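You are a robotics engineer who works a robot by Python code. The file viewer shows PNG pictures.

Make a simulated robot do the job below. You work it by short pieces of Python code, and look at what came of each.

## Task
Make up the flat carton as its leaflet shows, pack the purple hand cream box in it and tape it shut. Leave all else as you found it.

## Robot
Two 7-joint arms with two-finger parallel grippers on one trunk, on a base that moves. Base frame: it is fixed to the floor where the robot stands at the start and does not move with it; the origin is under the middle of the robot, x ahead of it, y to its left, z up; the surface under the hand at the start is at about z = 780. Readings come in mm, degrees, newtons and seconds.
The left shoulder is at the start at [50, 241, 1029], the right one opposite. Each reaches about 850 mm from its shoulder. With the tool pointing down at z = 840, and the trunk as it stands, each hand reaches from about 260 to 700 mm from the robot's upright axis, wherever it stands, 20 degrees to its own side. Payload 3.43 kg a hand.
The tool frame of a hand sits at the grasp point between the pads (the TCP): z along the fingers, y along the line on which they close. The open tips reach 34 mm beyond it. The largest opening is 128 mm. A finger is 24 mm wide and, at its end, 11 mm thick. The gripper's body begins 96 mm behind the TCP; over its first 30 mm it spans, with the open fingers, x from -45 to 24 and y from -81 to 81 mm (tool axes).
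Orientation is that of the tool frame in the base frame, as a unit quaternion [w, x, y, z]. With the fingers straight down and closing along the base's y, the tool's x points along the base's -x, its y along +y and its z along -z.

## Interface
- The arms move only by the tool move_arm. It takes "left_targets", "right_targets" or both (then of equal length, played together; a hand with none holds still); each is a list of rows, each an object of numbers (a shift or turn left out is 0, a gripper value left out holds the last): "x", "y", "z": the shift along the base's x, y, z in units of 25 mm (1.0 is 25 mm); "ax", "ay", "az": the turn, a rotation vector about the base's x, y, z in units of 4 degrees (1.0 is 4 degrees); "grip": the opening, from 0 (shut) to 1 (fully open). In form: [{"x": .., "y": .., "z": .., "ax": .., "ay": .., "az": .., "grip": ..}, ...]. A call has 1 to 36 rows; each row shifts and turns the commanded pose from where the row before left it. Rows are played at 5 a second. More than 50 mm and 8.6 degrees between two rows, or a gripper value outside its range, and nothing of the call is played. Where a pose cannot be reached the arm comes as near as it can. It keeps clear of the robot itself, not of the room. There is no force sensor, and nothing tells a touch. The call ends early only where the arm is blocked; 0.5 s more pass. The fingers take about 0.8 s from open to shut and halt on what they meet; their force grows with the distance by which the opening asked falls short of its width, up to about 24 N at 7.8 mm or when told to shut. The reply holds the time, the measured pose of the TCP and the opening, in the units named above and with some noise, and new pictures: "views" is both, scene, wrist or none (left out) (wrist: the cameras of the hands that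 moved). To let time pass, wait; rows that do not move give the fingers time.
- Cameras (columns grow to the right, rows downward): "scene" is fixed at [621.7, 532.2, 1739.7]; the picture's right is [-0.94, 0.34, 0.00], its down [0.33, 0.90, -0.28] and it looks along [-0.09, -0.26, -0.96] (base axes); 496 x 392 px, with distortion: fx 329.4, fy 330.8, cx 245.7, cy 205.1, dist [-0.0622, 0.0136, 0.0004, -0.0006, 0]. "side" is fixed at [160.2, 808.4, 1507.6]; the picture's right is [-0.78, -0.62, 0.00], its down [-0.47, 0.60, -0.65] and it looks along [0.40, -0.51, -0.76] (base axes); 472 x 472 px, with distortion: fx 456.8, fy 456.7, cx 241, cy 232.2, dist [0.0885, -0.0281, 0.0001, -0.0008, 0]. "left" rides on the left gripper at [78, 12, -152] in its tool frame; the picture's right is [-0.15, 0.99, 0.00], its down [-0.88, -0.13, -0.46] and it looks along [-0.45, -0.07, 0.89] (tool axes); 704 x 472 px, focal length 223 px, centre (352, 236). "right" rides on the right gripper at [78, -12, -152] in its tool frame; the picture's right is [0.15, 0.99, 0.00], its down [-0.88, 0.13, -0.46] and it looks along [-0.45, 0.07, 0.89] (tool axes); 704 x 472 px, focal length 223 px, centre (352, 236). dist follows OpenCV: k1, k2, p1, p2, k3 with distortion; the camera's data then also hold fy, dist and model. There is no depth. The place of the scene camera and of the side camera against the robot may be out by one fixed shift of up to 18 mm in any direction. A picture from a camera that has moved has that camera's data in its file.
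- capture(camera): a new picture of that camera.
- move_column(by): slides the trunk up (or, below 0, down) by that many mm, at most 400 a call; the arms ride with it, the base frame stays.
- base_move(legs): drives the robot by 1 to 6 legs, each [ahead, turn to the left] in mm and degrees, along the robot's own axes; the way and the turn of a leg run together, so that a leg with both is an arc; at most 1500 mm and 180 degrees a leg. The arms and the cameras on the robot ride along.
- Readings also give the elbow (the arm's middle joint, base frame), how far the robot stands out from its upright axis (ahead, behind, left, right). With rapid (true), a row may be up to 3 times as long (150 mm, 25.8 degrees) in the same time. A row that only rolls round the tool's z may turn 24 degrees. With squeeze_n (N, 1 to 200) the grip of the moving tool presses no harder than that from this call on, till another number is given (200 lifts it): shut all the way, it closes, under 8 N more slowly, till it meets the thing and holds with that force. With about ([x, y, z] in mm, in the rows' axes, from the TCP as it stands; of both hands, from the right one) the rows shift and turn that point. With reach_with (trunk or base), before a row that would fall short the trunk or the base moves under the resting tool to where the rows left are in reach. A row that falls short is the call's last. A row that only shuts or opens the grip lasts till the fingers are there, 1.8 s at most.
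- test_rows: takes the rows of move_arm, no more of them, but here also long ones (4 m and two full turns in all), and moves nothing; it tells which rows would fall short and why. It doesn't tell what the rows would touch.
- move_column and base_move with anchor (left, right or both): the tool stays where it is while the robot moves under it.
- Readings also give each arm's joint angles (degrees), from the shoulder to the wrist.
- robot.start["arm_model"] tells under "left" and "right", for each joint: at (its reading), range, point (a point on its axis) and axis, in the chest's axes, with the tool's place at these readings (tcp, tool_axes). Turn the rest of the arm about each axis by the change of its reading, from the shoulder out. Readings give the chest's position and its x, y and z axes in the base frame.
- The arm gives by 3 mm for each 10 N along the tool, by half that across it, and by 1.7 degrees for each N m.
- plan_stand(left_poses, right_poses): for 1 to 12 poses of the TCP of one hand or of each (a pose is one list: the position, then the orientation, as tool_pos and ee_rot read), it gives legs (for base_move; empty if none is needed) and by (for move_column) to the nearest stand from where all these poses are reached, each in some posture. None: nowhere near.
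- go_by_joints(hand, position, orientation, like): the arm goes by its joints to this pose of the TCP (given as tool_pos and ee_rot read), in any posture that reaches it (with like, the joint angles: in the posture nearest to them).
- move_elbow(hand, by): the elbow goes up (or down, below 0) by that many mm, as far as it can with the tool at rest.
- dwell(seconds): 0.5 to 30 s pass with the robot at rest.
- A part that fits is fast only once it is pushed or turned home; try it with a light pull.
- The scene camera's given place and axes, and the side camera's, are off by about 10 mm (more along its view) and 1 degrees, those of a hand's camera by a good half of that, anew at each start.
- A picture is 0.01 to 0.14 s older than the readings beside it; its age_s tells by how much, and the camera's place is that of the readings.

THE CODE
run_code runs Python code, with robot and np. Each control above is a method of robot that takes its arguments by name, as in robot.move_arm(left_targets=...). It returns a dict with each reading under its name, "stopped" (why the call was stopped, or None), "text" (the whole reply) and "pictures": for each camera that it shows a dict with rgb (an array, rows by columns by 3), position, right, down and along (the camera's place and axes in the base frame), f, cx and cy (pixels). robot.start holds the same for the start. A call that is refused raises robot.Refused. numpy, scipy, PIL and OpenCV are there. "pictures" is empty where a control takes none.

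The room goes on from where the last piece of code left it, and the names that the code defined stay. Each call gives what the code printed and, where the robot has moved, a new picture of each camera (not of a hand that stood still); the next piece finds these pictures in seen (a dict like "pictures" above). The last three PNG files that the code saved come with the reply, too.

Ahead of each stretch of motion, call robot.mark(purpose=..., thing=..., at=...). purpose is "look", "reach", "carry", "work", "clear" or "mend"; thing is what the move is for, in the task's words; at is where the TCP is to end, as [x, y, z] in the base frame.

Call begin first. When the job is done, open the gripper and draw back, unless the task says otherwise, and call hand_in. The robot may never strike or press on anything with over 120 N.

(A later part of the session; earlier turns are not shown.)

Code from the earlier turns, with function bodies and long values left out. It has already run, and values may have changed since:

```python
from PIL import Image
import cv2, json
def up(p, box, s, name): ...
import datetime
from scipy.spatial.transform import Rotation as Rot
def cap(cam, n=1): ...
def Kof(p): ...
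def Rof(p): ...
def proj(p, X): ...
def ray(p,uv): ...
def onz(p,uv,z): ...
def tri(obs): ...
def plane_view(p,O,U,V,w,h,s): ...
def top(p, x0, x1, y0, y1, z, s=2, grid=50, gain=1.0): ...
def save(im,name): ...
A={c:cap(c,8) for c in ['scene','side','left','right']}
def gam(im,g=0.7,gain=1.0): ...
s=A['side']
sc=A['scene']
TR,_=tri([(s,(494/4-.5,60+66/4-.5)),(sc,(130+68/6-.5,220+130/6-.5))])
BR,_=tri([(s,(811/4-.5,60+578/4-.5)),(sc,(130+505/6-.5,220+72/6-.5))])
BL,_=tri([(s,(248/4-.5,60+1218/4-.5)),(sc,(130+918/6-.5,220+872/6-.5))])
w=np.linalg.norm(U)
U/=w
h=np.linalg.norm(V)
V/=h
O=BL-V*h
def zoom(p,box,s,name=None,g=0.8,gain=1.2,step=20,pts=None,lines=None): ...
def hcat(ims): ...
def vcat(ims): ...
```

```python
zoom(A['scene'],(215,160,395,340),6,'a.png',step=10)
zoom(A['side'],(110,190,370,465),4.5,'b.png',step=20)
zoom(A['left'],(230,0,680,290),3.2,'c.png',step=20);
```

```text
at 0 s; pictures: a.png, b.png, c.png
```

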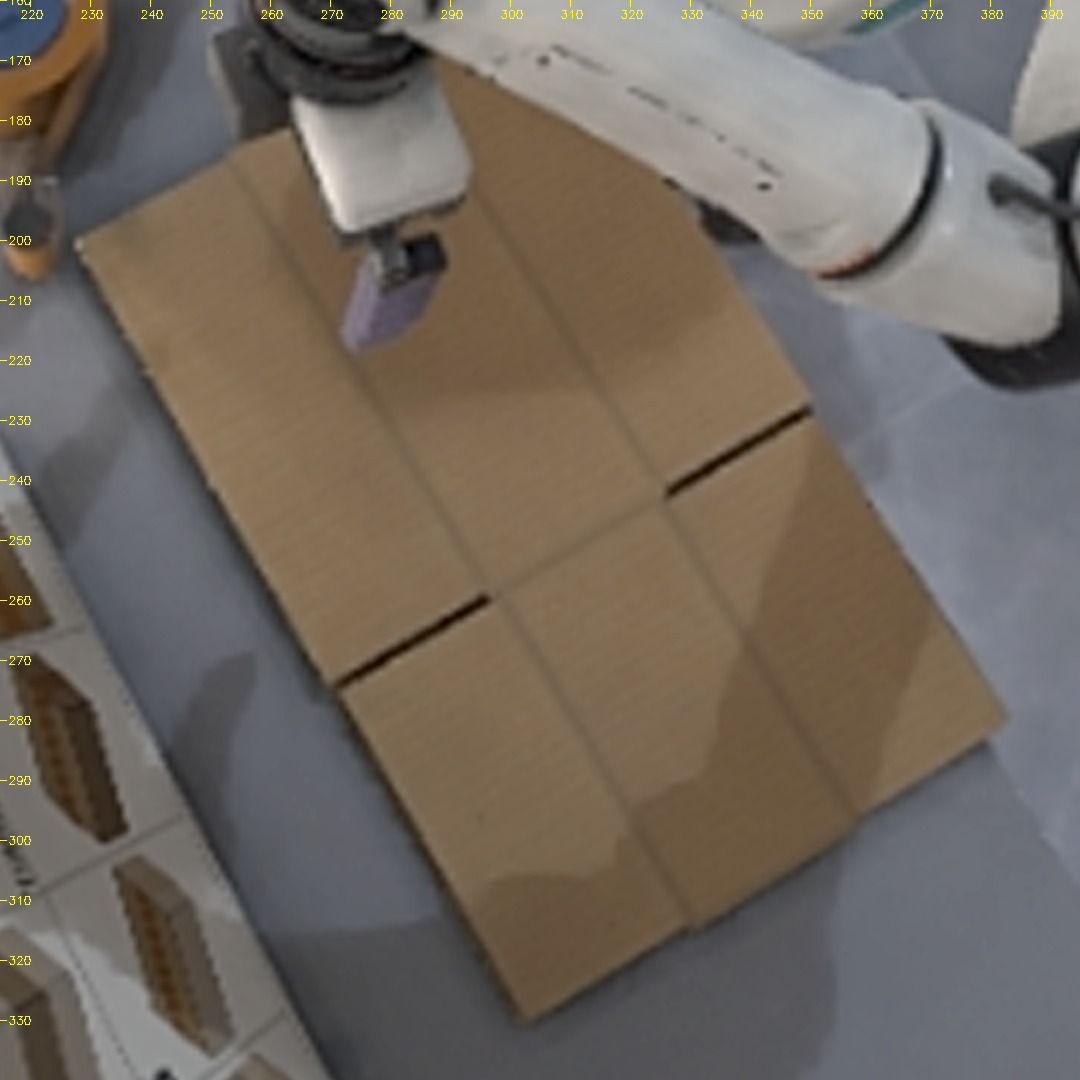

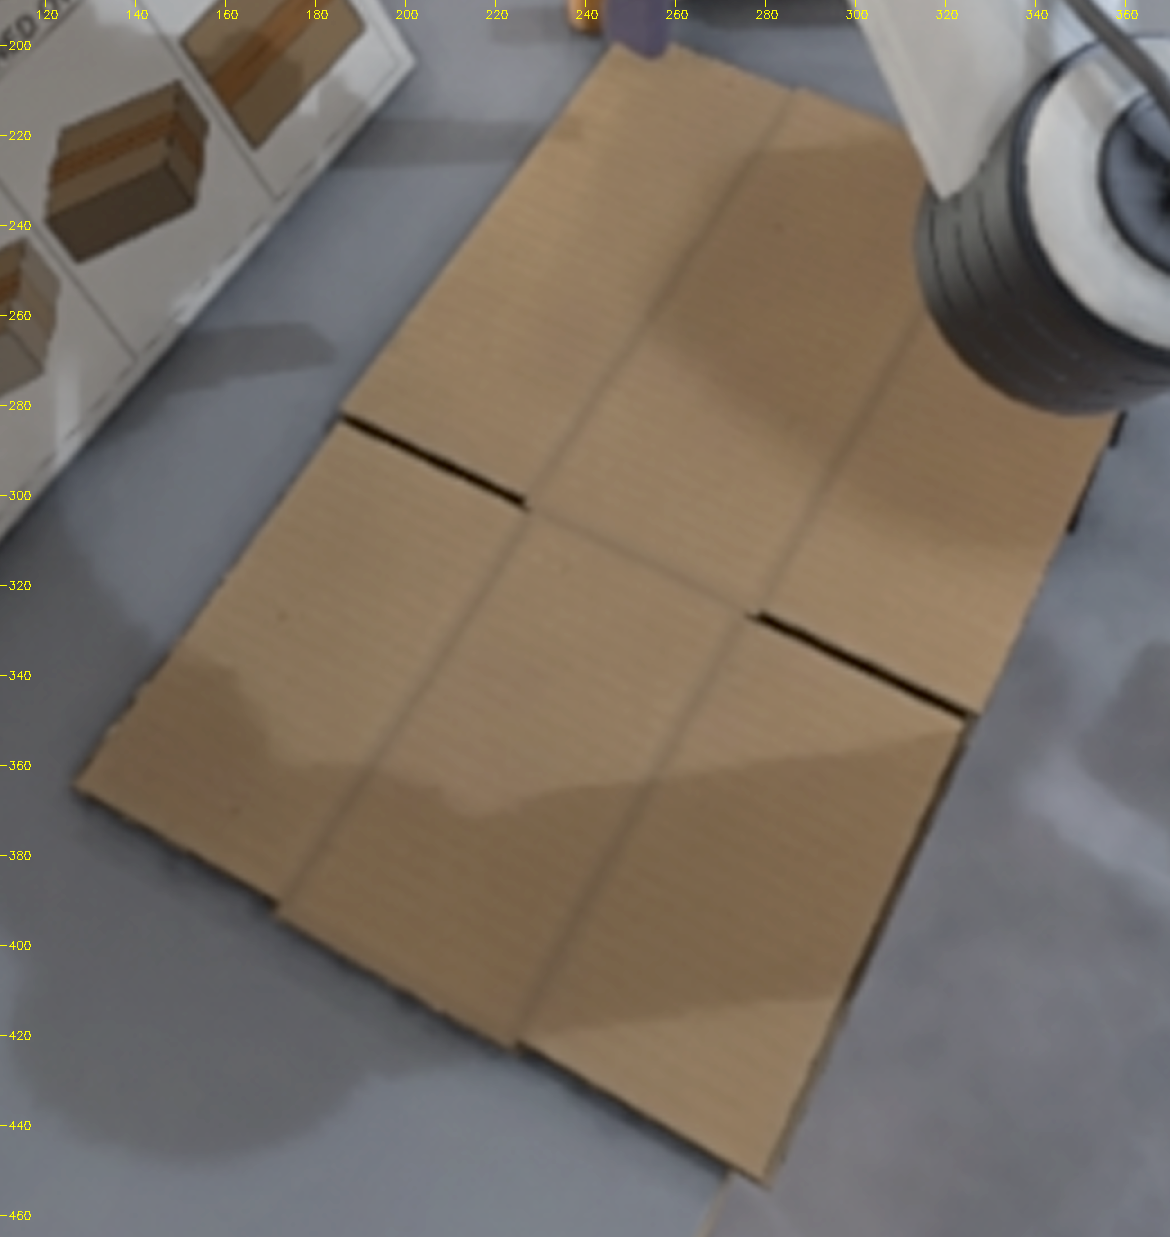

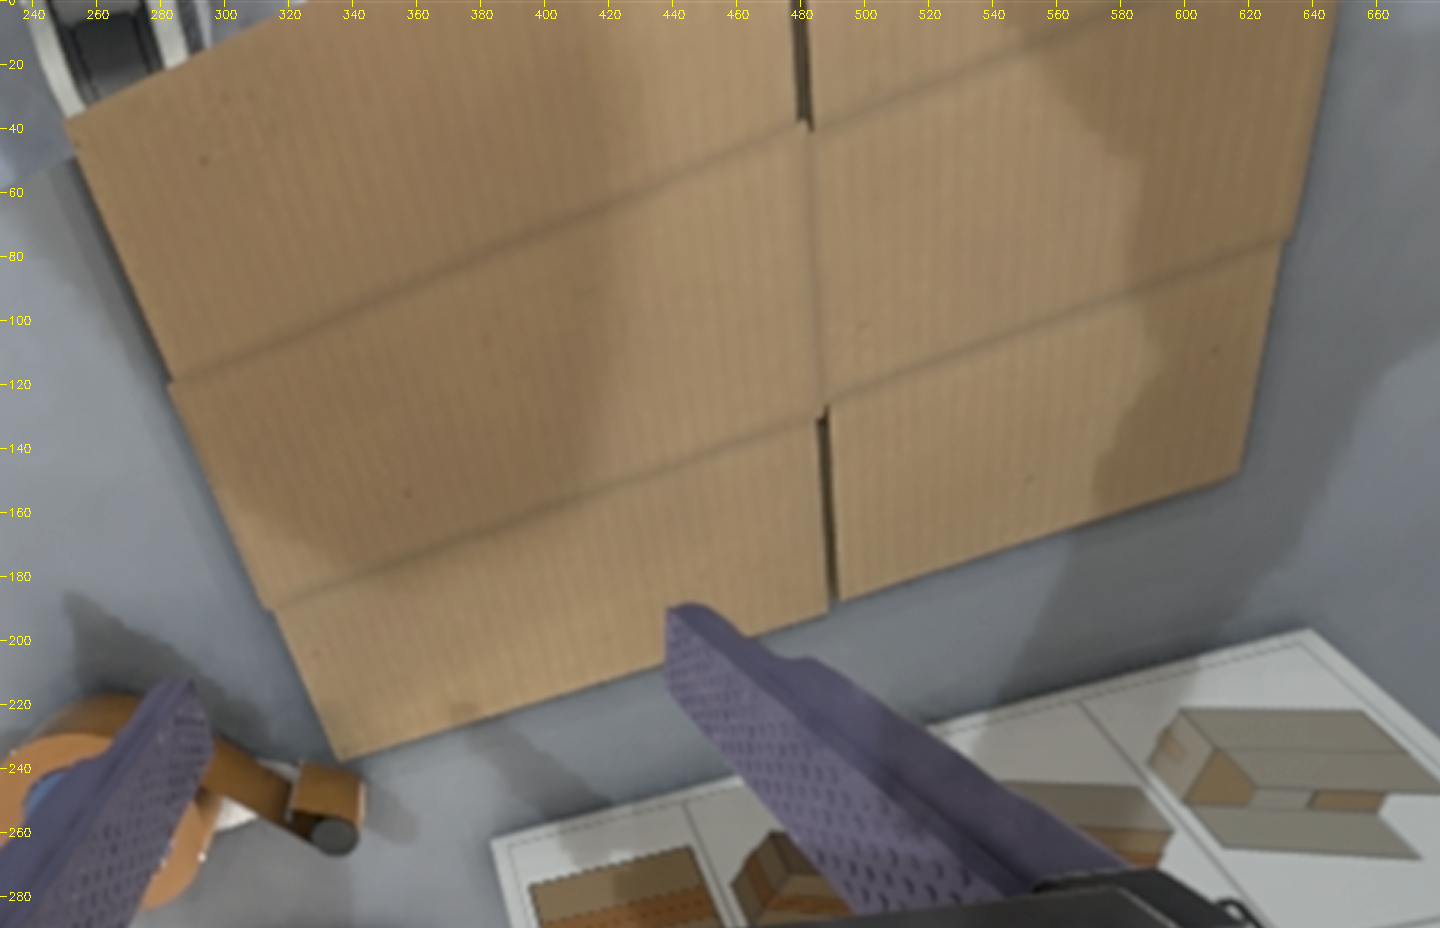

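```python
zoom(A['right'],(450,135,704,325),5.5,'a.png',step=20)
zoom(A['right'],(0,120,330,400),4,'b.png',step=20)
zoom(A['scene'],(20,0,280,260),4.5,'c.png',step=20);
```

```text
at 0 s; pictures: a.png, b.png, c.png
```

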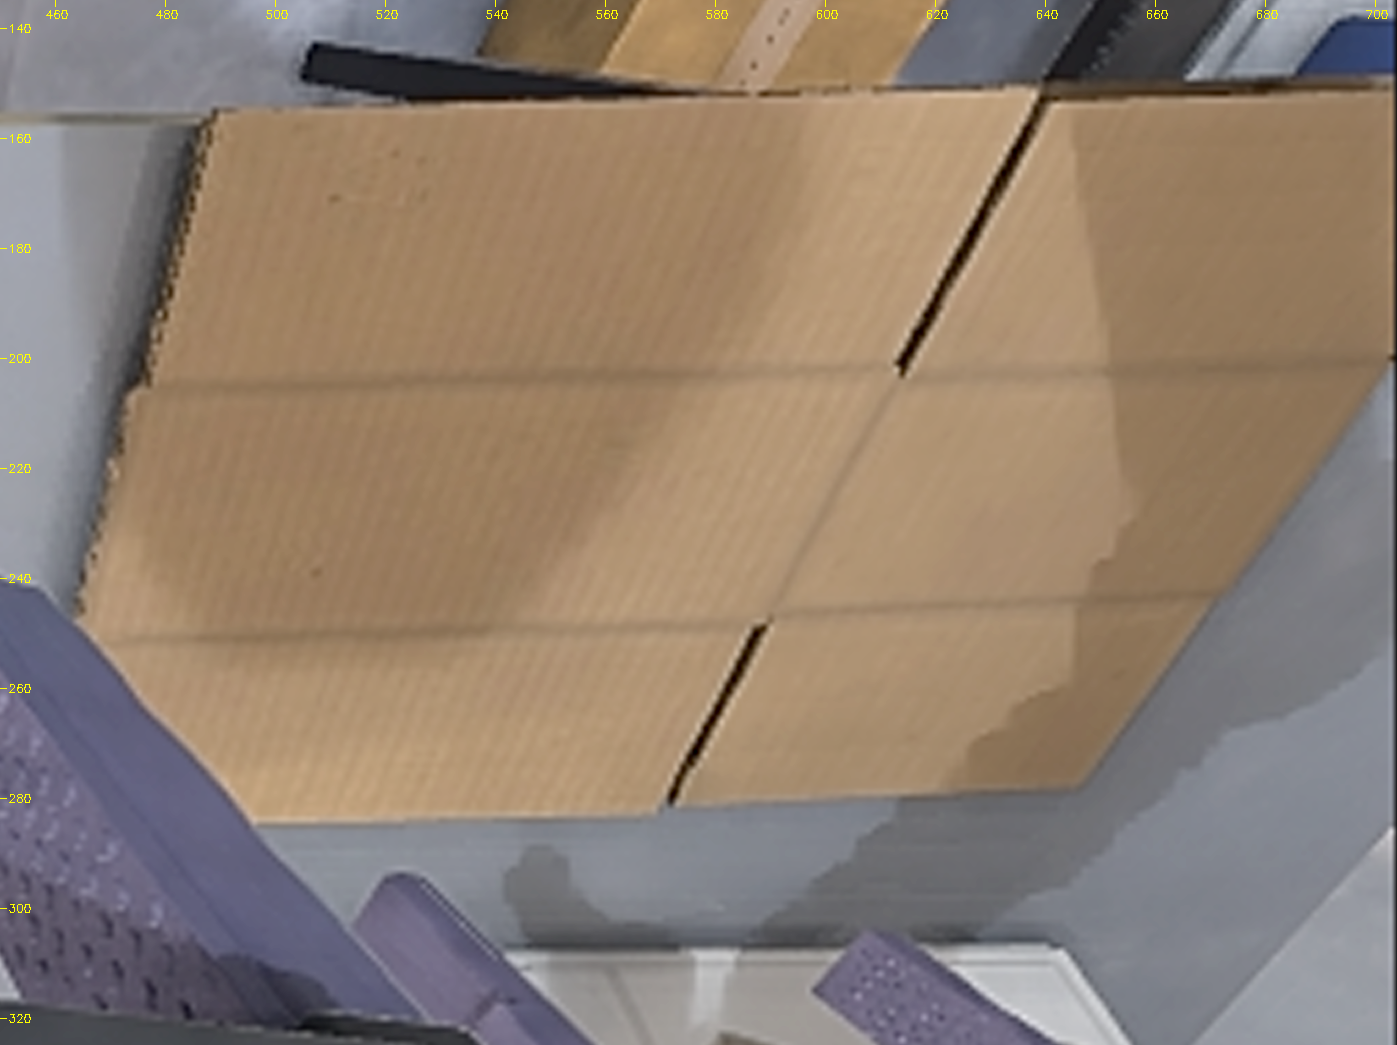

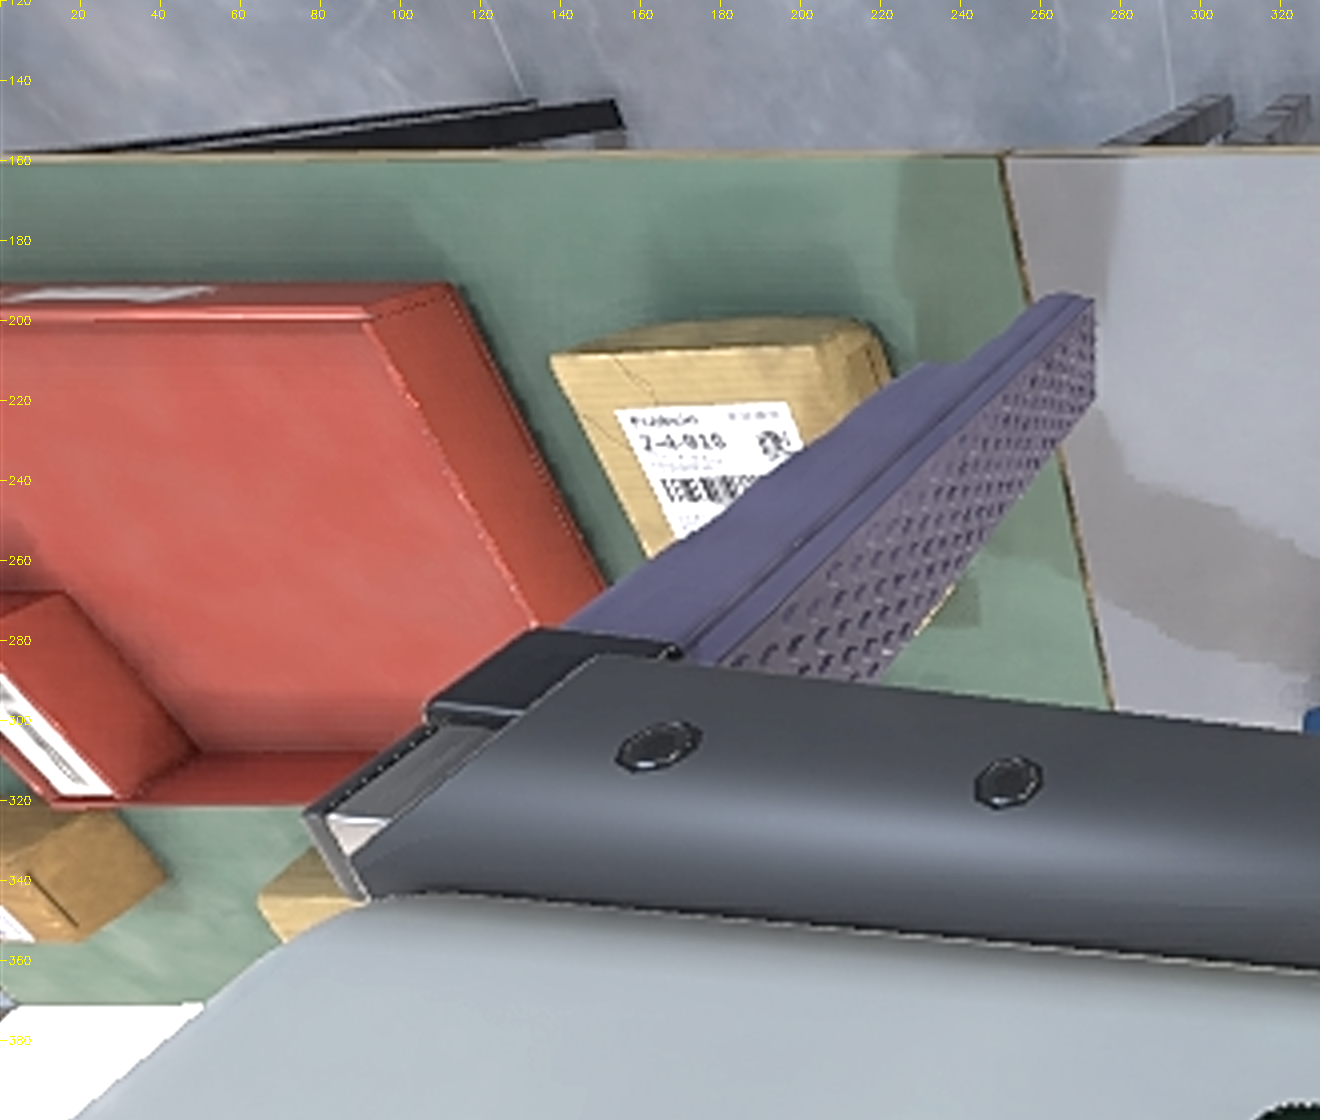

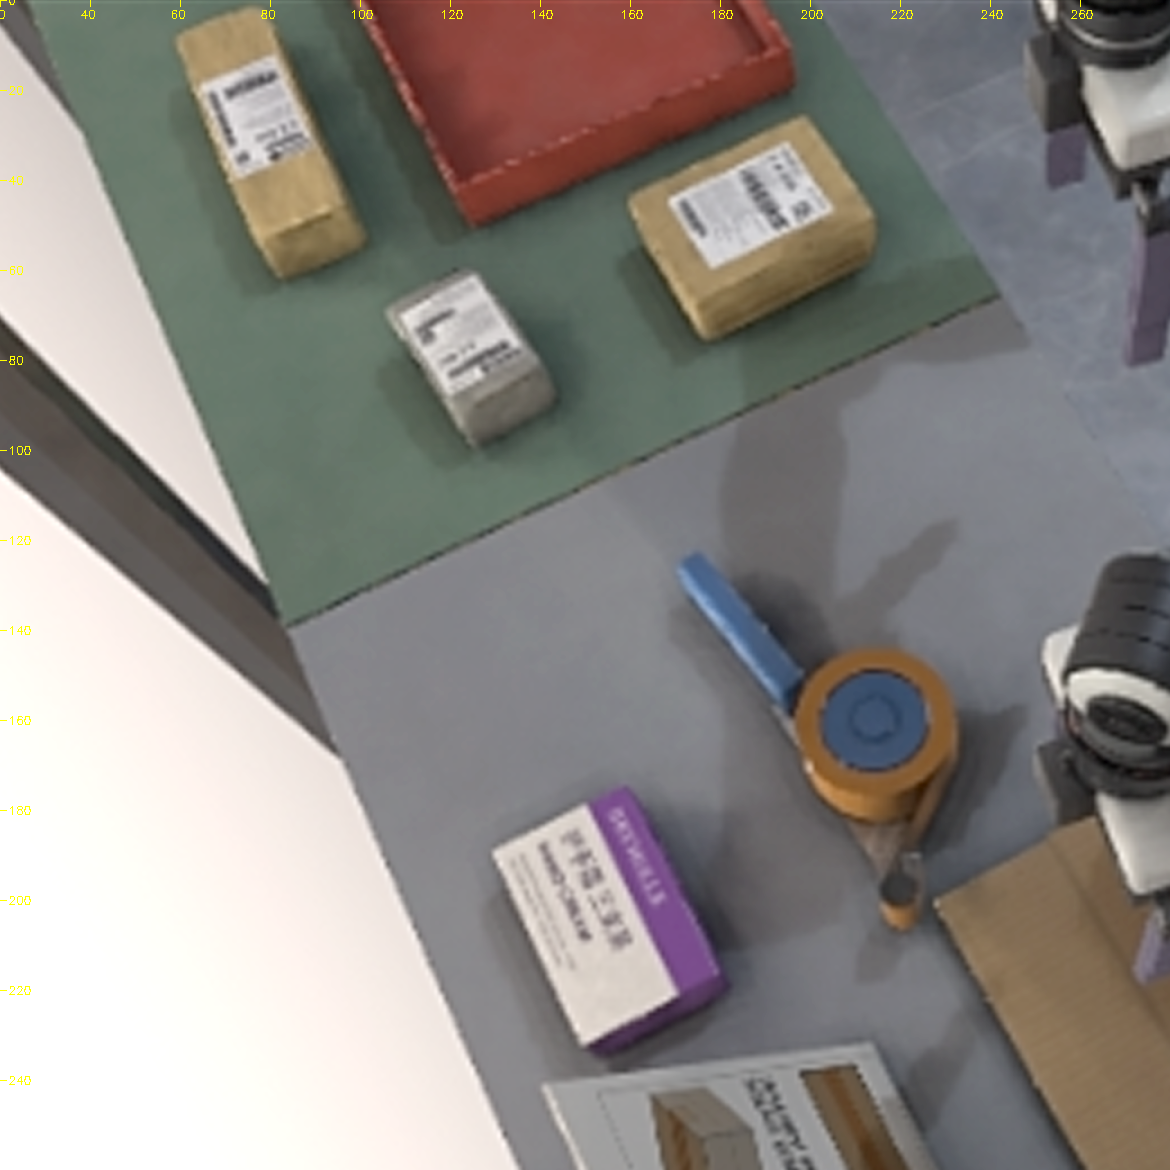

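```python
def Rq(q): return Rot.from_quat([q[1],q[2],q[3],q[0]]).as_matrix()
def qR(R): q=Rot.from_matrix(R).as_quat(); return [q[3],q[0],q[1],q[2]]
S0=robot.start
def tips(r,h,gap=None):
    T=np.array(r[h+'_tool_pos']); R=Rq(r[h+'_ee_rot']); g=r[h+'_finger_gap']/2
    return np.array([T+R@[x,y,34] for y in (-g,g,-g-11,g+11) for x in (-12,12)])
tp=np.r_[tips(S0,'left'),tips(S0,'right')]
save(vcat([hcat([zoom(A['left'],(260,195,320,255),8,pts=tp,step=10),zoom(A['left'],(425,175,485,235),8,pts=tp,step=10)]),
 hcat([zoom(A['right'],(235,180,295,240),8,pts=tp,step=10),zoom(A['right'],(400,200,460,260),8,pts=tp,step=10)])]),'a.png')
save(vcat([hcat([zoom(A['right'],(505,280,565,340),8,pts=tp,step=10),zoom(A['right'],(585,290,645,350),8,pts=tp,step=10)]),
 hcat([zoom(A['scene'],(240,20,300,90),8,pts=tp,step=10),zoom(A['scene'],(255,185,305,235),8,pts=tp,step=10),zoom(A['side'],(400,55,472,125),7,pts=tp,step=10)])]),'b.png')
zoom(A['side'],(300,0,472,200),6,'c.png',pts=tp);
```

```text
at 0 s; pictures: a.png, b.png, c.png
```

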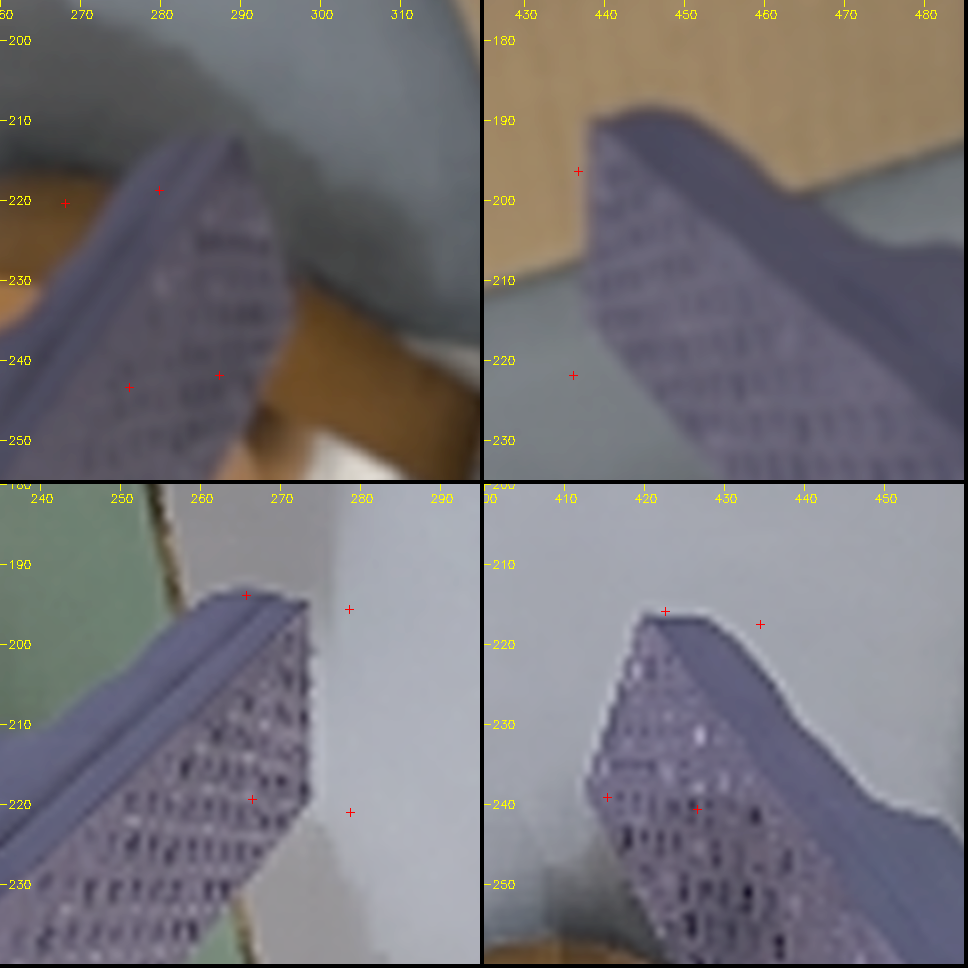

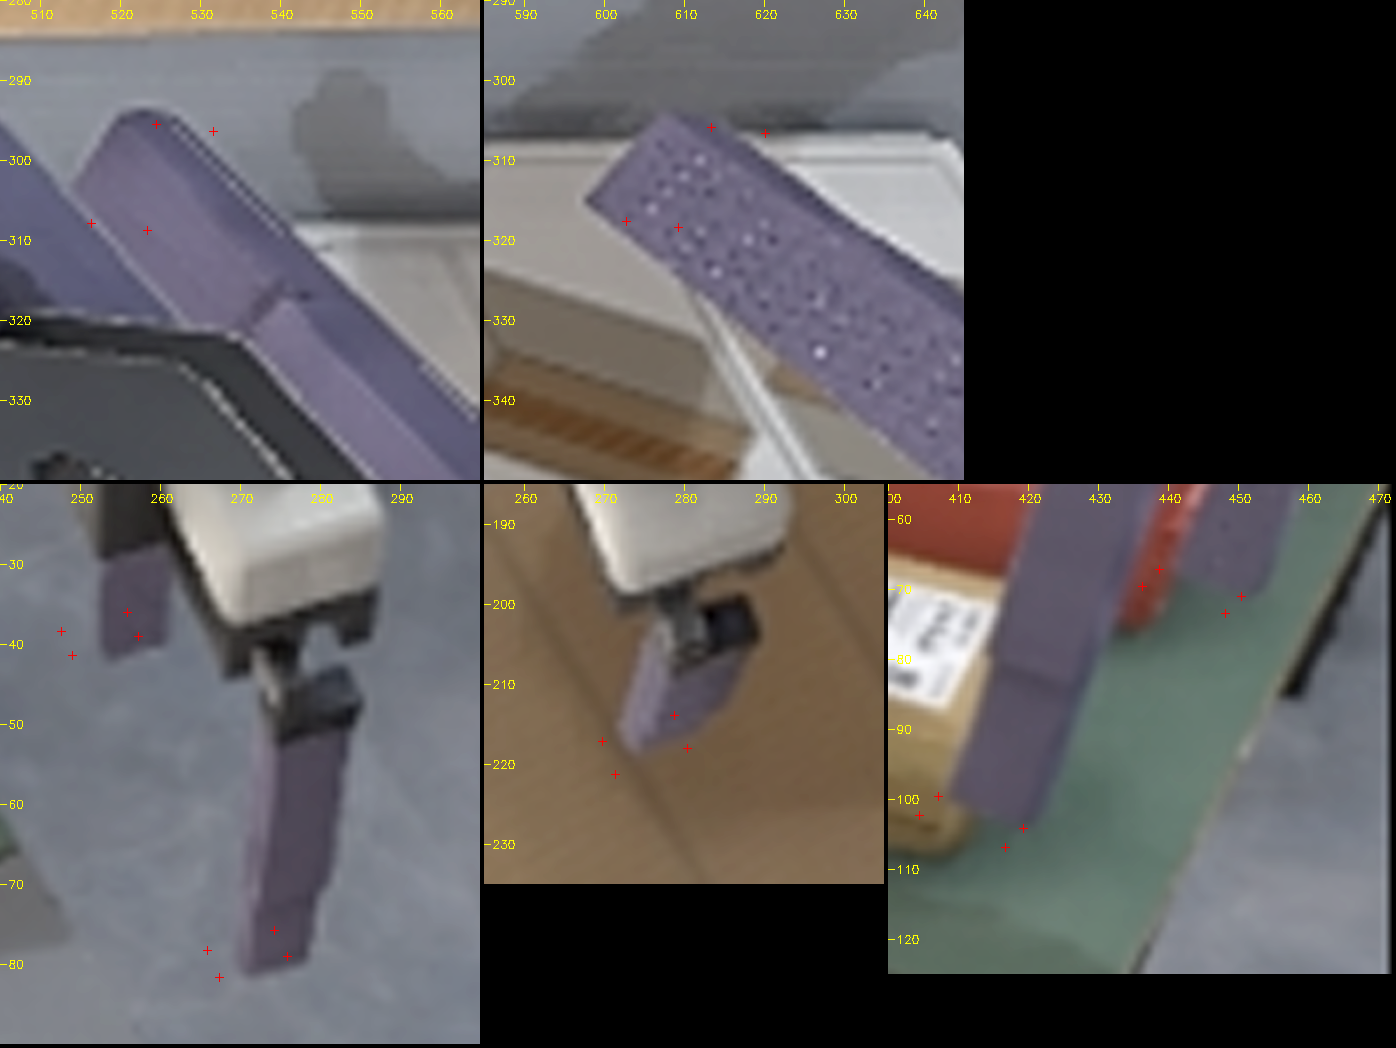

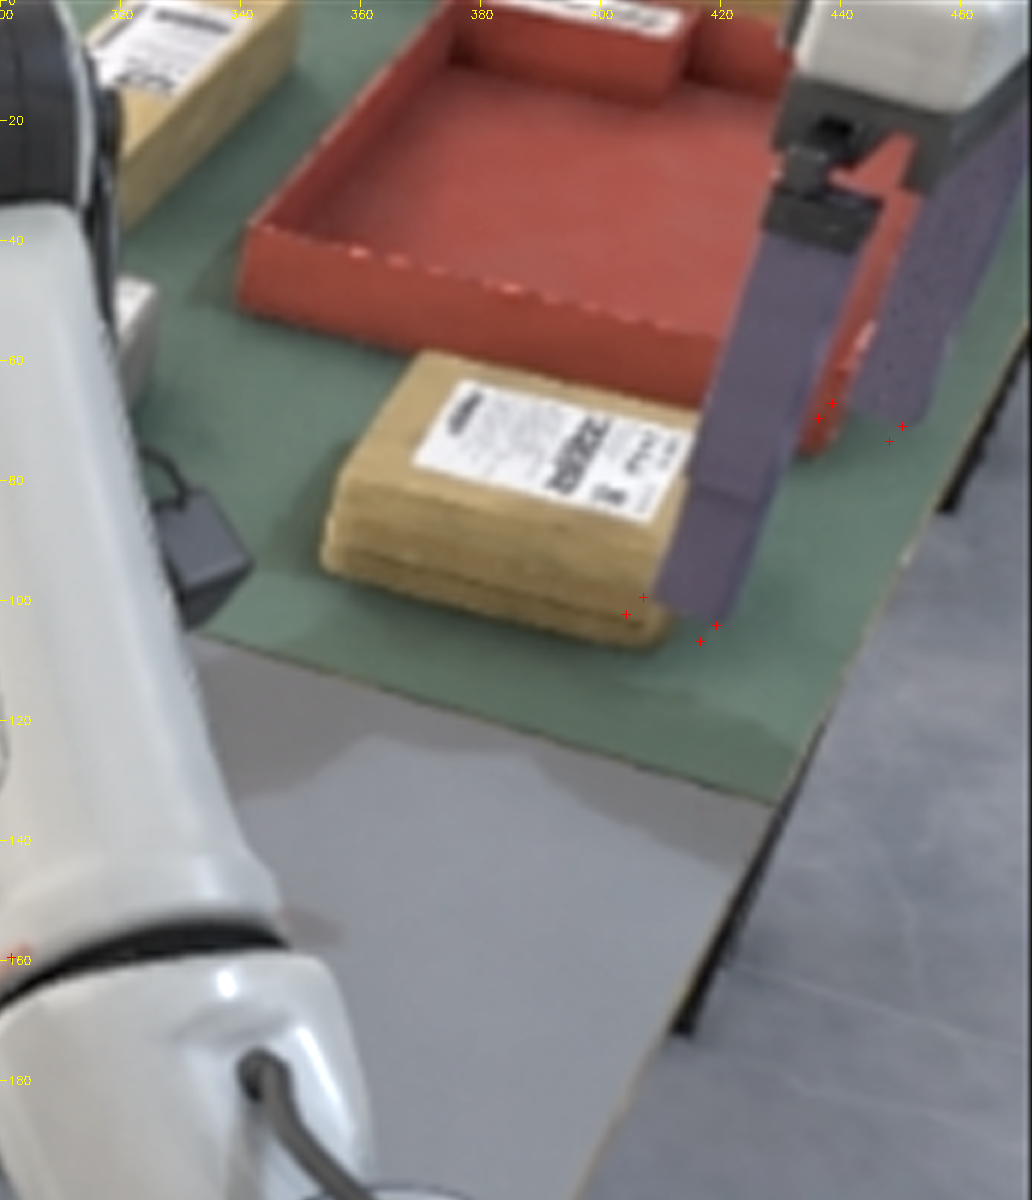

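```python
from scipy.optimize import least_squares
CORR={c:np.zeros(6) for c in A}
def fix(p,cam,c=None):
    c=CORR[cam] if c is None else c
    q=dict(p)
    if 'raw' in p: pos,R=p['raw']
    else: pos,R=np.array(p['position'],float),Rof(p)
    q['raw']=(pos,R); q['cam']=cam
    R2=Rot.from_rotvec(np.radians(c[3:])).as_matrix()@R
    q['position']=pos+R.T@c[:3]; q['right'],q['down'],q['along']=R2
    return q
def Z(box,s): return lambda x,y:(box[0]+x/s,box[1]+y/s)
OBS=[]  # (picture, cam, name, uv, sigma)
def add(p,cam,f,d,sig=0.6):
    for k,v in d.items(): OBS.append((p,cam,k,np.array(f(*v)),sig))
add(A['scene'],'scene',Z((215,160),6),dict(FR=(76,243),fso=(336,688),fsi=(490,597),nsi=(667,494),nso=(813,408),FL=(528,1020),NL=(1008,718),bFL=(697,930),bNL=(863,817),bFR=(228,158)))
add(A['side'],'side',Z((110,190),4.5),dict(fso=(340,416),fsi=(528,504),nsi=(752,614),nso=(972,717),FL=(73,787),NL=(767,1183),bFL=(273,911),bNL=(513,1046),bFR=(797,89),s1=(778,227),s2=(284,616),s3=(235,810),lBR=(416,64)))
add(A['left'],'left',Z((230,0),3.2),dict(NR=(64,123),bNR=(166,385),bFR=(264,608),FR=(341,762),nsi=(805,125),fsi=(823,413),fso=(834,606),FL=(1240,472),bFL=(1293,238),s1=(407,493),s2=(1029,479),s3=(1216,351),s4=(204,161),lBR=(491,841),lBL=(1310,628)),0.8)
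add(A['right'],'right',Z((450,135),5.5),dict(NR=(219,112),nso=(1044,95),nsi=(899,370),fsi=(762,624),fso=(668,808),FL=(1083,786),bFL=(1225,593),bNR=(130,393),s1=(317,572),s4=(334,199),lBL=(1060,946)))
add(A['right'],'right',Z((0,120),4),dict(seamN=(1002,156),lab1=(615,410),lab2=(787,401)))
add(A['scene'],'scene',Z((20,0),4.5),dict(seamN=(1000,296),lab1=(786,141),lab2=(833,209),lab3=(712,268),lab4=(668,196),lBR=(872,1043),lTR=(542,1086)))
add(A['side'],'side',Z((300,0),6),dict(seamN=(776,806),lab2=(648,522),lab3=(414,461),lab4=(460,380)))
I=lambda x,y:(x,y)
add(A['side'],'side',I,dict(lTR=(123,76),lBL=(61.5,364),knob=(283.5,152)))
add(A['scene'],'scene',I,dict(lBL=(282.5,364.8),knob=(214.4,159.6),roller=(219.5,197.5)))
add(A['right'],'right',I,dict(knob=(410.8,292.4)))
add(A['left'],'left',I,dict(roller=(334.3,261.3)))
KNOWN={}
def addtip(p,cam,r,h,xyz,uv,sig=0.7):
    n='k%d'%len(KNOWN); KNOWN[n]=np.array(r[h+'_tool_pos'])+Rq(r[h+'_ee_rot'])@np.array(xyz,float)
    OBS.append((p,cam,n,np.array(uv,float),sig))
g=64.1
for xyz,uv in [((12,-g,34),(289.7,212.3)),((-12,-g,34),(296.8,235)),((12,g,34),(438,190)),((-12,g,34),(438,214.5))]: addtip(A['left'],'left',S0,'left',xyz,uv,1.0)
for xyz,uv in [((12,-g,34),(273.5,194.5)),((-12,-g,34),(273.7,219.5)),((12,g,34),(420,216.2)),((-12,g,34),(412.6,238.7))]: addtip(A['right'],'right',S0,'right',xyz,uv,1.0)
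for xyz,uv in [((12,g,34),(607.8,304)),((-12,g,34),(597.4,315))]: addtip(A['right'],'right',S0,'left',xyz,uv,1.0)
for xyz,uv in [((-12,g+8,34),(269.8,81.6)),((12,g+8,34),(278.5,79.8)),((-12,-g,34),(253,42)),((12,-g,34),(261,39.8))]: addtip(A['scene'],'scene',S0,'right',xyz,uv,0.8)
addtip(A['scene'],'scene',S0,'left',(-12,g+8,34),(274,219),0.8)
for xyz,uv in [((-12,g+8,34),(408.5,100.5)),((12,g+8,34),(420.5,104.5)),((-12,-g,34),(441.5,68.5)),((12,-g,34),(452.5,71.7))]: addtip(A['side'],'side',S0,'right',xyz,uv,1.0)
addtip(A['side'],'side',S0,'left',(12,g+8,34),(255.5,203.5),1.0)
cams=['scene','side','left','right']
def BA(verbose=True):
    names=sorted({o[2] for o in OBS if o[2] not in KNOWN})
    X0=[tri([(fix(o[0],o[1]),o[3]) for o in OBS if o[2]==n])[0] for n in names]
    x0=np.r_[np.concatenate([CORR[c] for c in cams]),np.ravel(X0)]
    sg={'scene':[10,10,14,.7,.7,.7],'side':[10,10,14,.7,.7,.7],'left':[3.5,3.5,4,.5,.5,.5],'right':[3.5,3.5,4,.5,.5,.5]}
    groups={}
    for o in OBS: groups.setdefault(id(o[0]),[]).append(o)
    def res(x,ret=False):
        C={c:x[6*i:6*i+6] for i,c in enumerate(cams)}
        X=dict(zip(names,x[24:].reshape(-1,3))); X.update(KNOWN)
        r=[];info=[]
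        for gl in groups.values():
            p=fix(gl[0][0],gl[0][1],C[gl[0][1]])
            e=proj(p,np.array([X[o[2]] for o in gl]))-np.array([o[3] for o in gl])
            r.append((e/np.array([o[4] for o in gl])[:,None]).ravel())
            info+= [(o[1],o[2],ee) for o,ee in zip(gl,e)]
        for c in cams: r.append(C[c]/sg[c])
        return (X,C,info) if ret else np.concatenate(r)
    s=least_squares(res,x0,loss='soft_l1',f_scale=2)
    X,C,info=res(s.x,True); CORR.update(C)
    if verbose:
        for c in cams: print(c,np.round(C[c],2))
        print('rms',np.sqrt(np.mean([e@e for _,_,e in info])),[(a,b,np.round(e,1)) for a,b,e in info if e@e>2])
    return X
PT=BA()
np.set_printoptions(suppress=True,precision=1,linewidth=160)
for k,v in PT.items():
    if k not in KNOWN: print(k,v)
```

```text
scene [ -4.46  -3.28 -17.16   0.49   0.2    0.47]
side [1.8  1.93 4.25 0.04 0.32 0.27]
left [-8.11  4.86  4.34  0.42  0.66 -0.37]
right [ 1.17 -0.19  1.6   0.24 -0.62 -0.06]
rms 0.48738929193051844 []
FL [507.  672.9 789.1]
FR [585.7 249.7 796.9]
NL [235.  623.1 786.2]
NR [309.7 199.2 792.8]
bFL [418.2 660.7 788.4]
bFR [498.2 229.7 794.2]
bNL [323.9 642.8 790. ]
bNR [399.6 209.4 791.5]
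fsi [452.6 483.5 794.5]
fso [539.1 499.3 795.2]
knob [585.3 125.9 837.5]
lBL [591.3 736.3 787. ]
lBR [655.3 324.6 786.3]
lTR [ 807.4  345.1 1040.6]
lab1 [ 501.1 -360.7  830.4]
lab2 [ 486.3 -286.1  830.5]
lab3 [ 587.5 -263.5  833.7]
lab4 [ 603.1 -336.5  833.7]
nsi [353.8 466.5 794.1]
nso [266.4 450.1 794.1]
roller [606.9 244.7 834.8]
s1 [456.8 304.4 794.4]
s2 [494.3 578.4 792.3]
s3 [454.6 643.7 790. ]
s4 [328.9 247.  793.2]
seamN [ 378.1 -207.7  780.8]
at 0 s; pictures: none, as the robot has not moved
```

```python
A={c:fix(A[c],c) for c in A}
save(vcat([top(A['left'],510,690,-60,290,834,3.5,grid=20,gain=1.4),top(A['scene'],510,690,-60,290,834,3.5,grid=20,gain=1.6)]),'a.png')
save(vcat([top(A['left'],510,690,-60,290,783,3.5,grid=20,gain=1.4),top(A['right'],510,690,-60,290,828,3.5,grid=20,gain=1.1)]),'b.png')
save(top(A['scene'],0,1000,-400,950,780,1.0,grid=100,gain=1.6),'c.png')
```

```text
at 0 s; pictures: a.png, b.png, c.png
```

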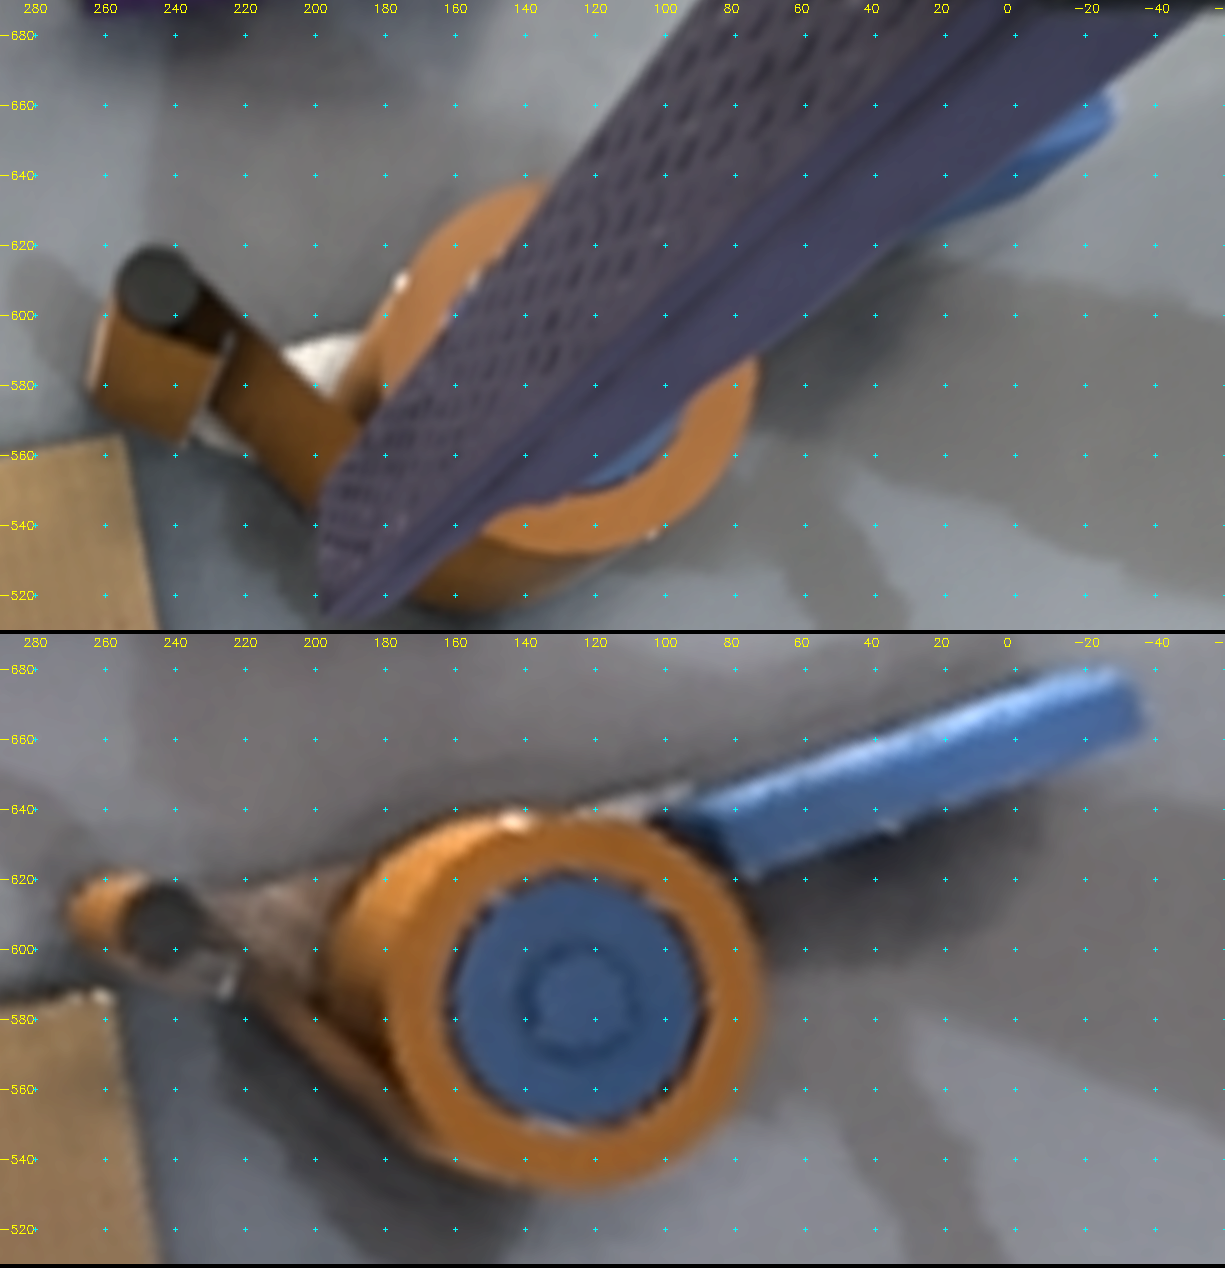

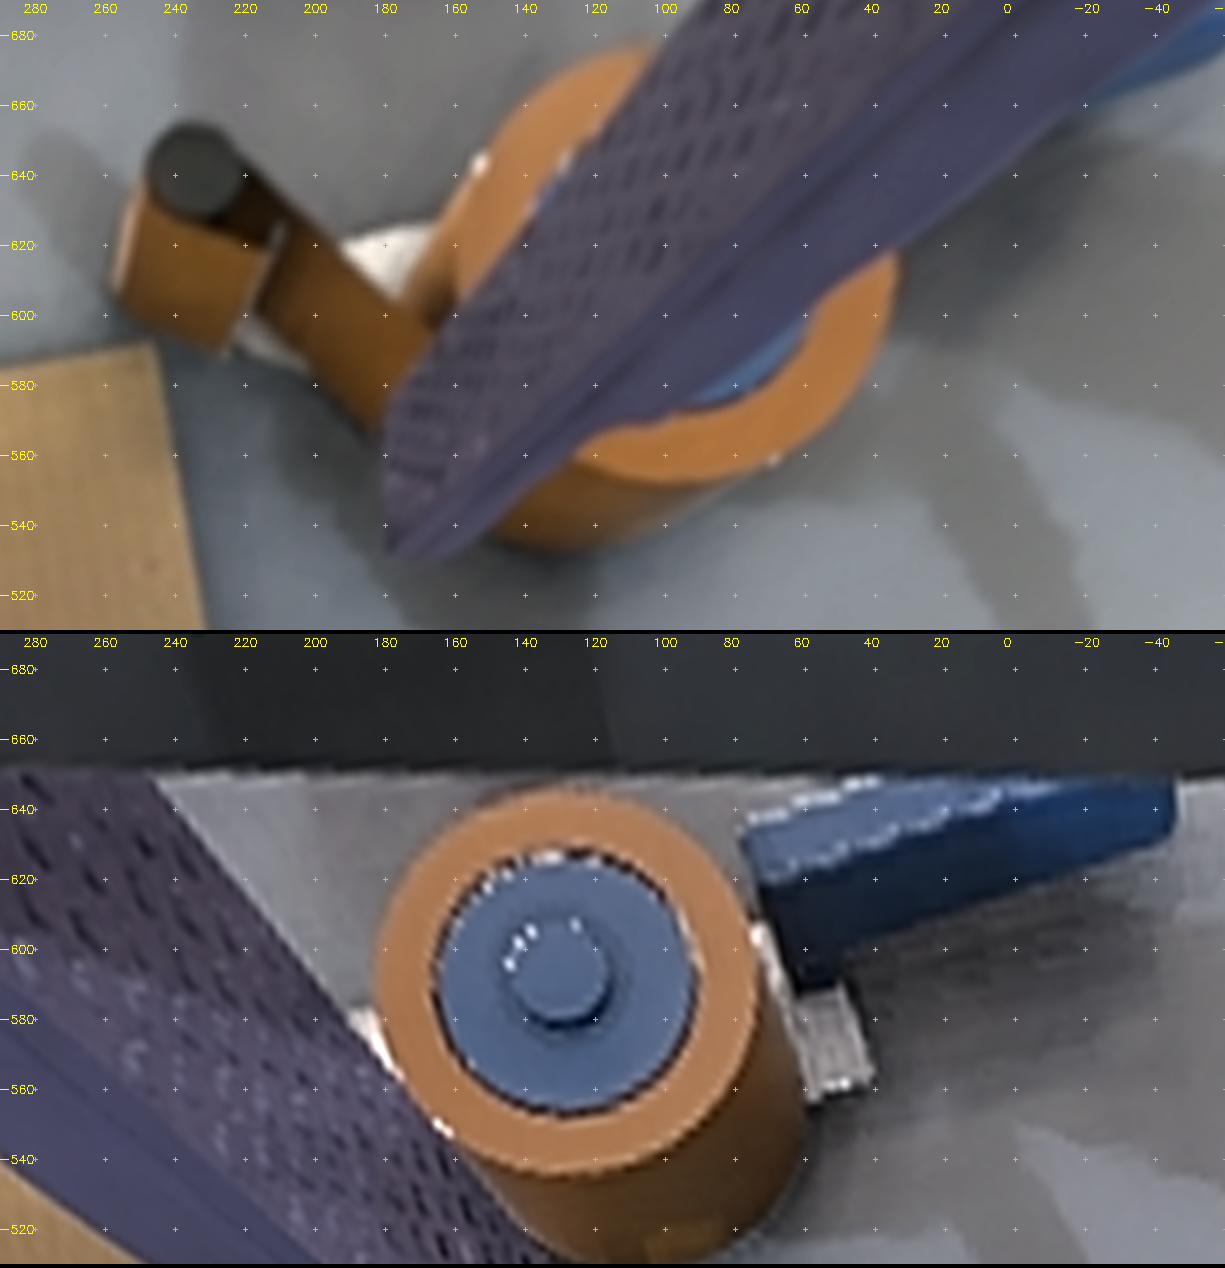

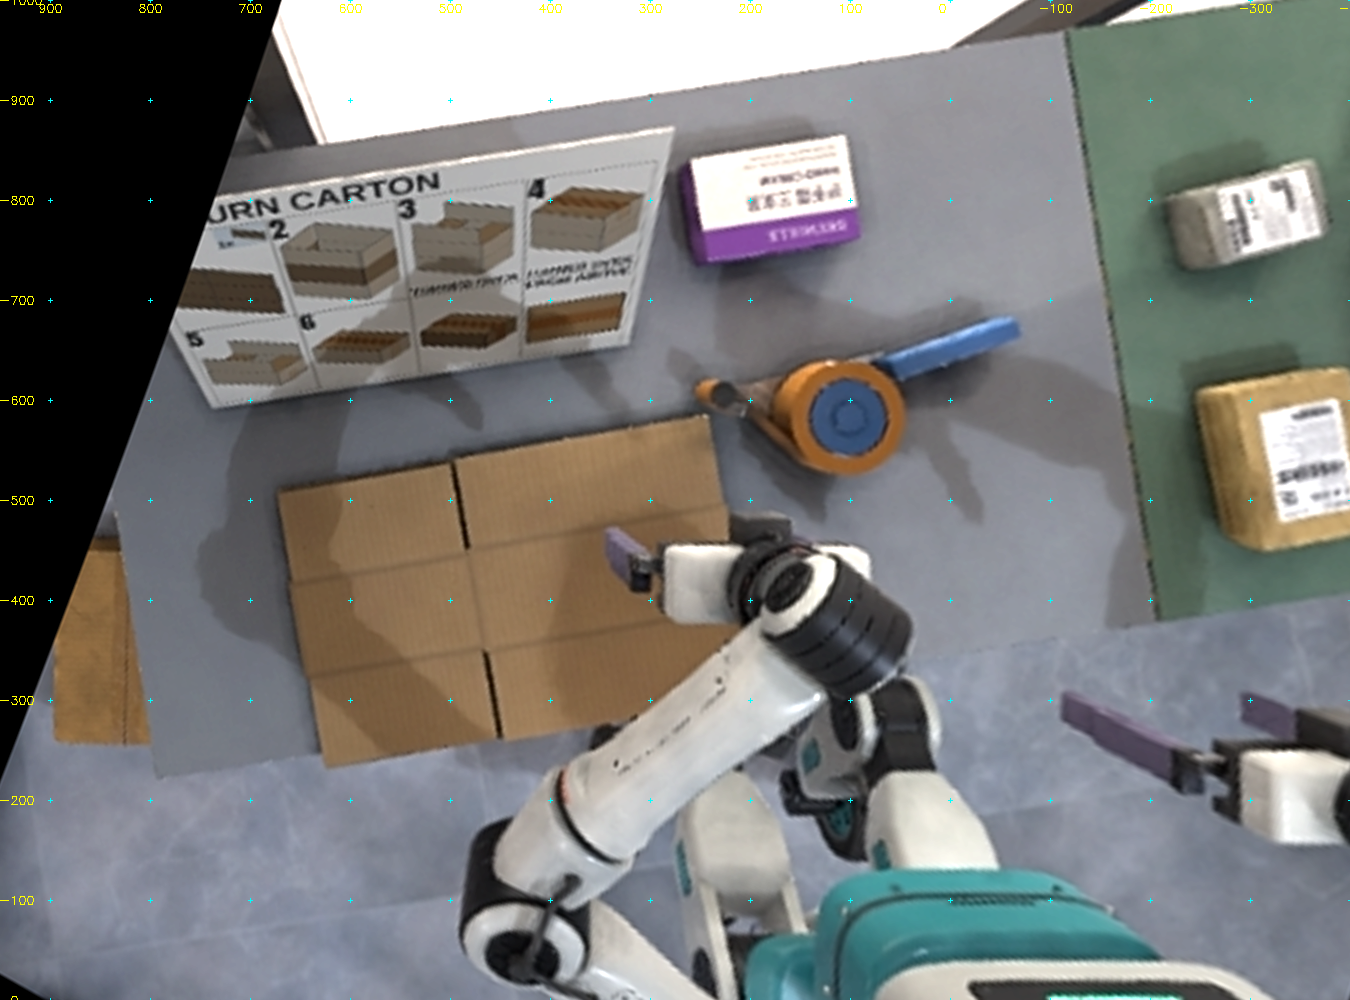

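```python
print([m for m in dir(robot) if not m.startswith('_')])
# table frame from front edge
e1=onz(A['right'],(20,158),780); e2=onz(A['right'],(250,158),780); e3=onz(A['right'],(460,156.7),780); e4=onz(A['side'],(110+716/4.5,190+1205/4.5),780); e5=onz(A['left'],(22,157),780)
print(e1,e2,e3,e4,e5)
E=np.array([e1,e2,e3,e4]); k=np.polyfit(E[:,1],E[:,0],1); TH=np.degrees(np.arctan(-k[0])); print(TH,k)
def Rz(a): return Rot.from_euler('z',a,degrees=True).as_matrix()
def Rv(axis,a): axis=np.array(axis,float); return Rot.from_rotvec(axis/np.linalg.norm(axis)*np.radians(a)).as_matrix()
RT=Rz(TH); OT=np.array([np.polyval(k,-207.7),-207.7,0])
def toB(X): return np.asarray(X,float)@RT.T+OT
def toT(X): return (np.asarray(X,float)-OT)@RT
for n,v in PT.items():
    if n not in KNOWN: print(n,toT(v))
print('robot',toT([0,0,0]))
def topT(p,u0,u1,v0,v1,z,s=2,grid=50,gain=1.4):
    im=plane_view(p,toB([u1,v1,z]),-RT[:,1],-RT[:,0],v1-v0,u1-u0,s)
    im=np.clip(im.astype(np.float32)*gain,0,255).astype(np.uint8).copy()
    for x in range(int(np.ceil(u0/grid)*grid),int(u1)+1,grid):
        r=int((u1-x)*s); cv2.putText(im,str(x),(2,r+4),0,0.4,(255,255,0),1)
        for y in range(int(np.ceil(v0/grid)*grid),int(v1)+1,grid):
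            c=int((v1-y)*s); cv2.drawMarker(im,(c,r),(0,255,255),cv2.MARKER_CROSS,5,1)
    for y in range(int(np.ceil(v0/grid)*grid),int(v1)+1,grid):
        c=int((v1-y)*s); cv2.putText(im,str(y),(c-12,12),0,0.4,(255,255,0),1)
    return im
# purple box
fs=Z((20,0),4.5)
zoom(A['side'],(150,100,245,185),9,'a.png',step=10)
zoom(A['scene'],(120,165,200,245),9,'b.png',step=10)
zoom(A['scene'],(300,0,496,392),3,'c.png',step=20,gain=1.8)
r=robot.test_rows(left_targets=[dict(x=1,y=2)]); print(r)
```

```text
['Refused', 'start']
[ 435.6 -601.4  780. ] [ 376.7 -208.7  780. ] [319.8 155.8 780. ] [244.6 637.  780. ] [ 383.4 -200.   780. ]
8.781606444057628 [ -0.2 343.5]
FL [264.3 850.2 789.1]
FR [277.4 420.  796.9]
NL [-12.2 842.5 786.2]
NR [ -3.  412.2 792.8]
bFL [174.7 851.7 788.4]
bFR [187.9 413.6 794.2]
bNL [ 78.7 848.4 790. ]
bNR [ 87.3 408.5 791.5]
fsi [181.6 671.4 794.5]
fso [269.5 673.7 795.2]
knob [258.2 297.6 837.5]
lBL [357.2 900.  787. ]
lBR [357.6 483.4 786.3]
lTR [ 511.1  480.4 1040.6]
lab1 [ 100.7 -170.4  830.4]
lab2 [ 97.4 -94.4 830.5]
lab3 [200.9 -87.5 833.7]
lab4 [ 205.1 -162.   833.7]
nsi [ 81.4 669.6 794.1]
nso [ -7.5 666.7 794.1]
roller [297.6 411.8 834.8]
s1 [158.4 493.7 794.4]
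s2 [237.3 758.7 792.3]
s3 [208.1 829.4 790. ]
s4 [ 23.2 456.5 793.2]
seamN [  2.5  -0.4 780.8]
robot [-339.5  262.6    0. ]
{'stopped': None, 'text': 'every row is in reach', 'every row is in reach': '', 'pictures': {}}
at 0 s; pictures: scene, side, a.png, b.png, c.png
```

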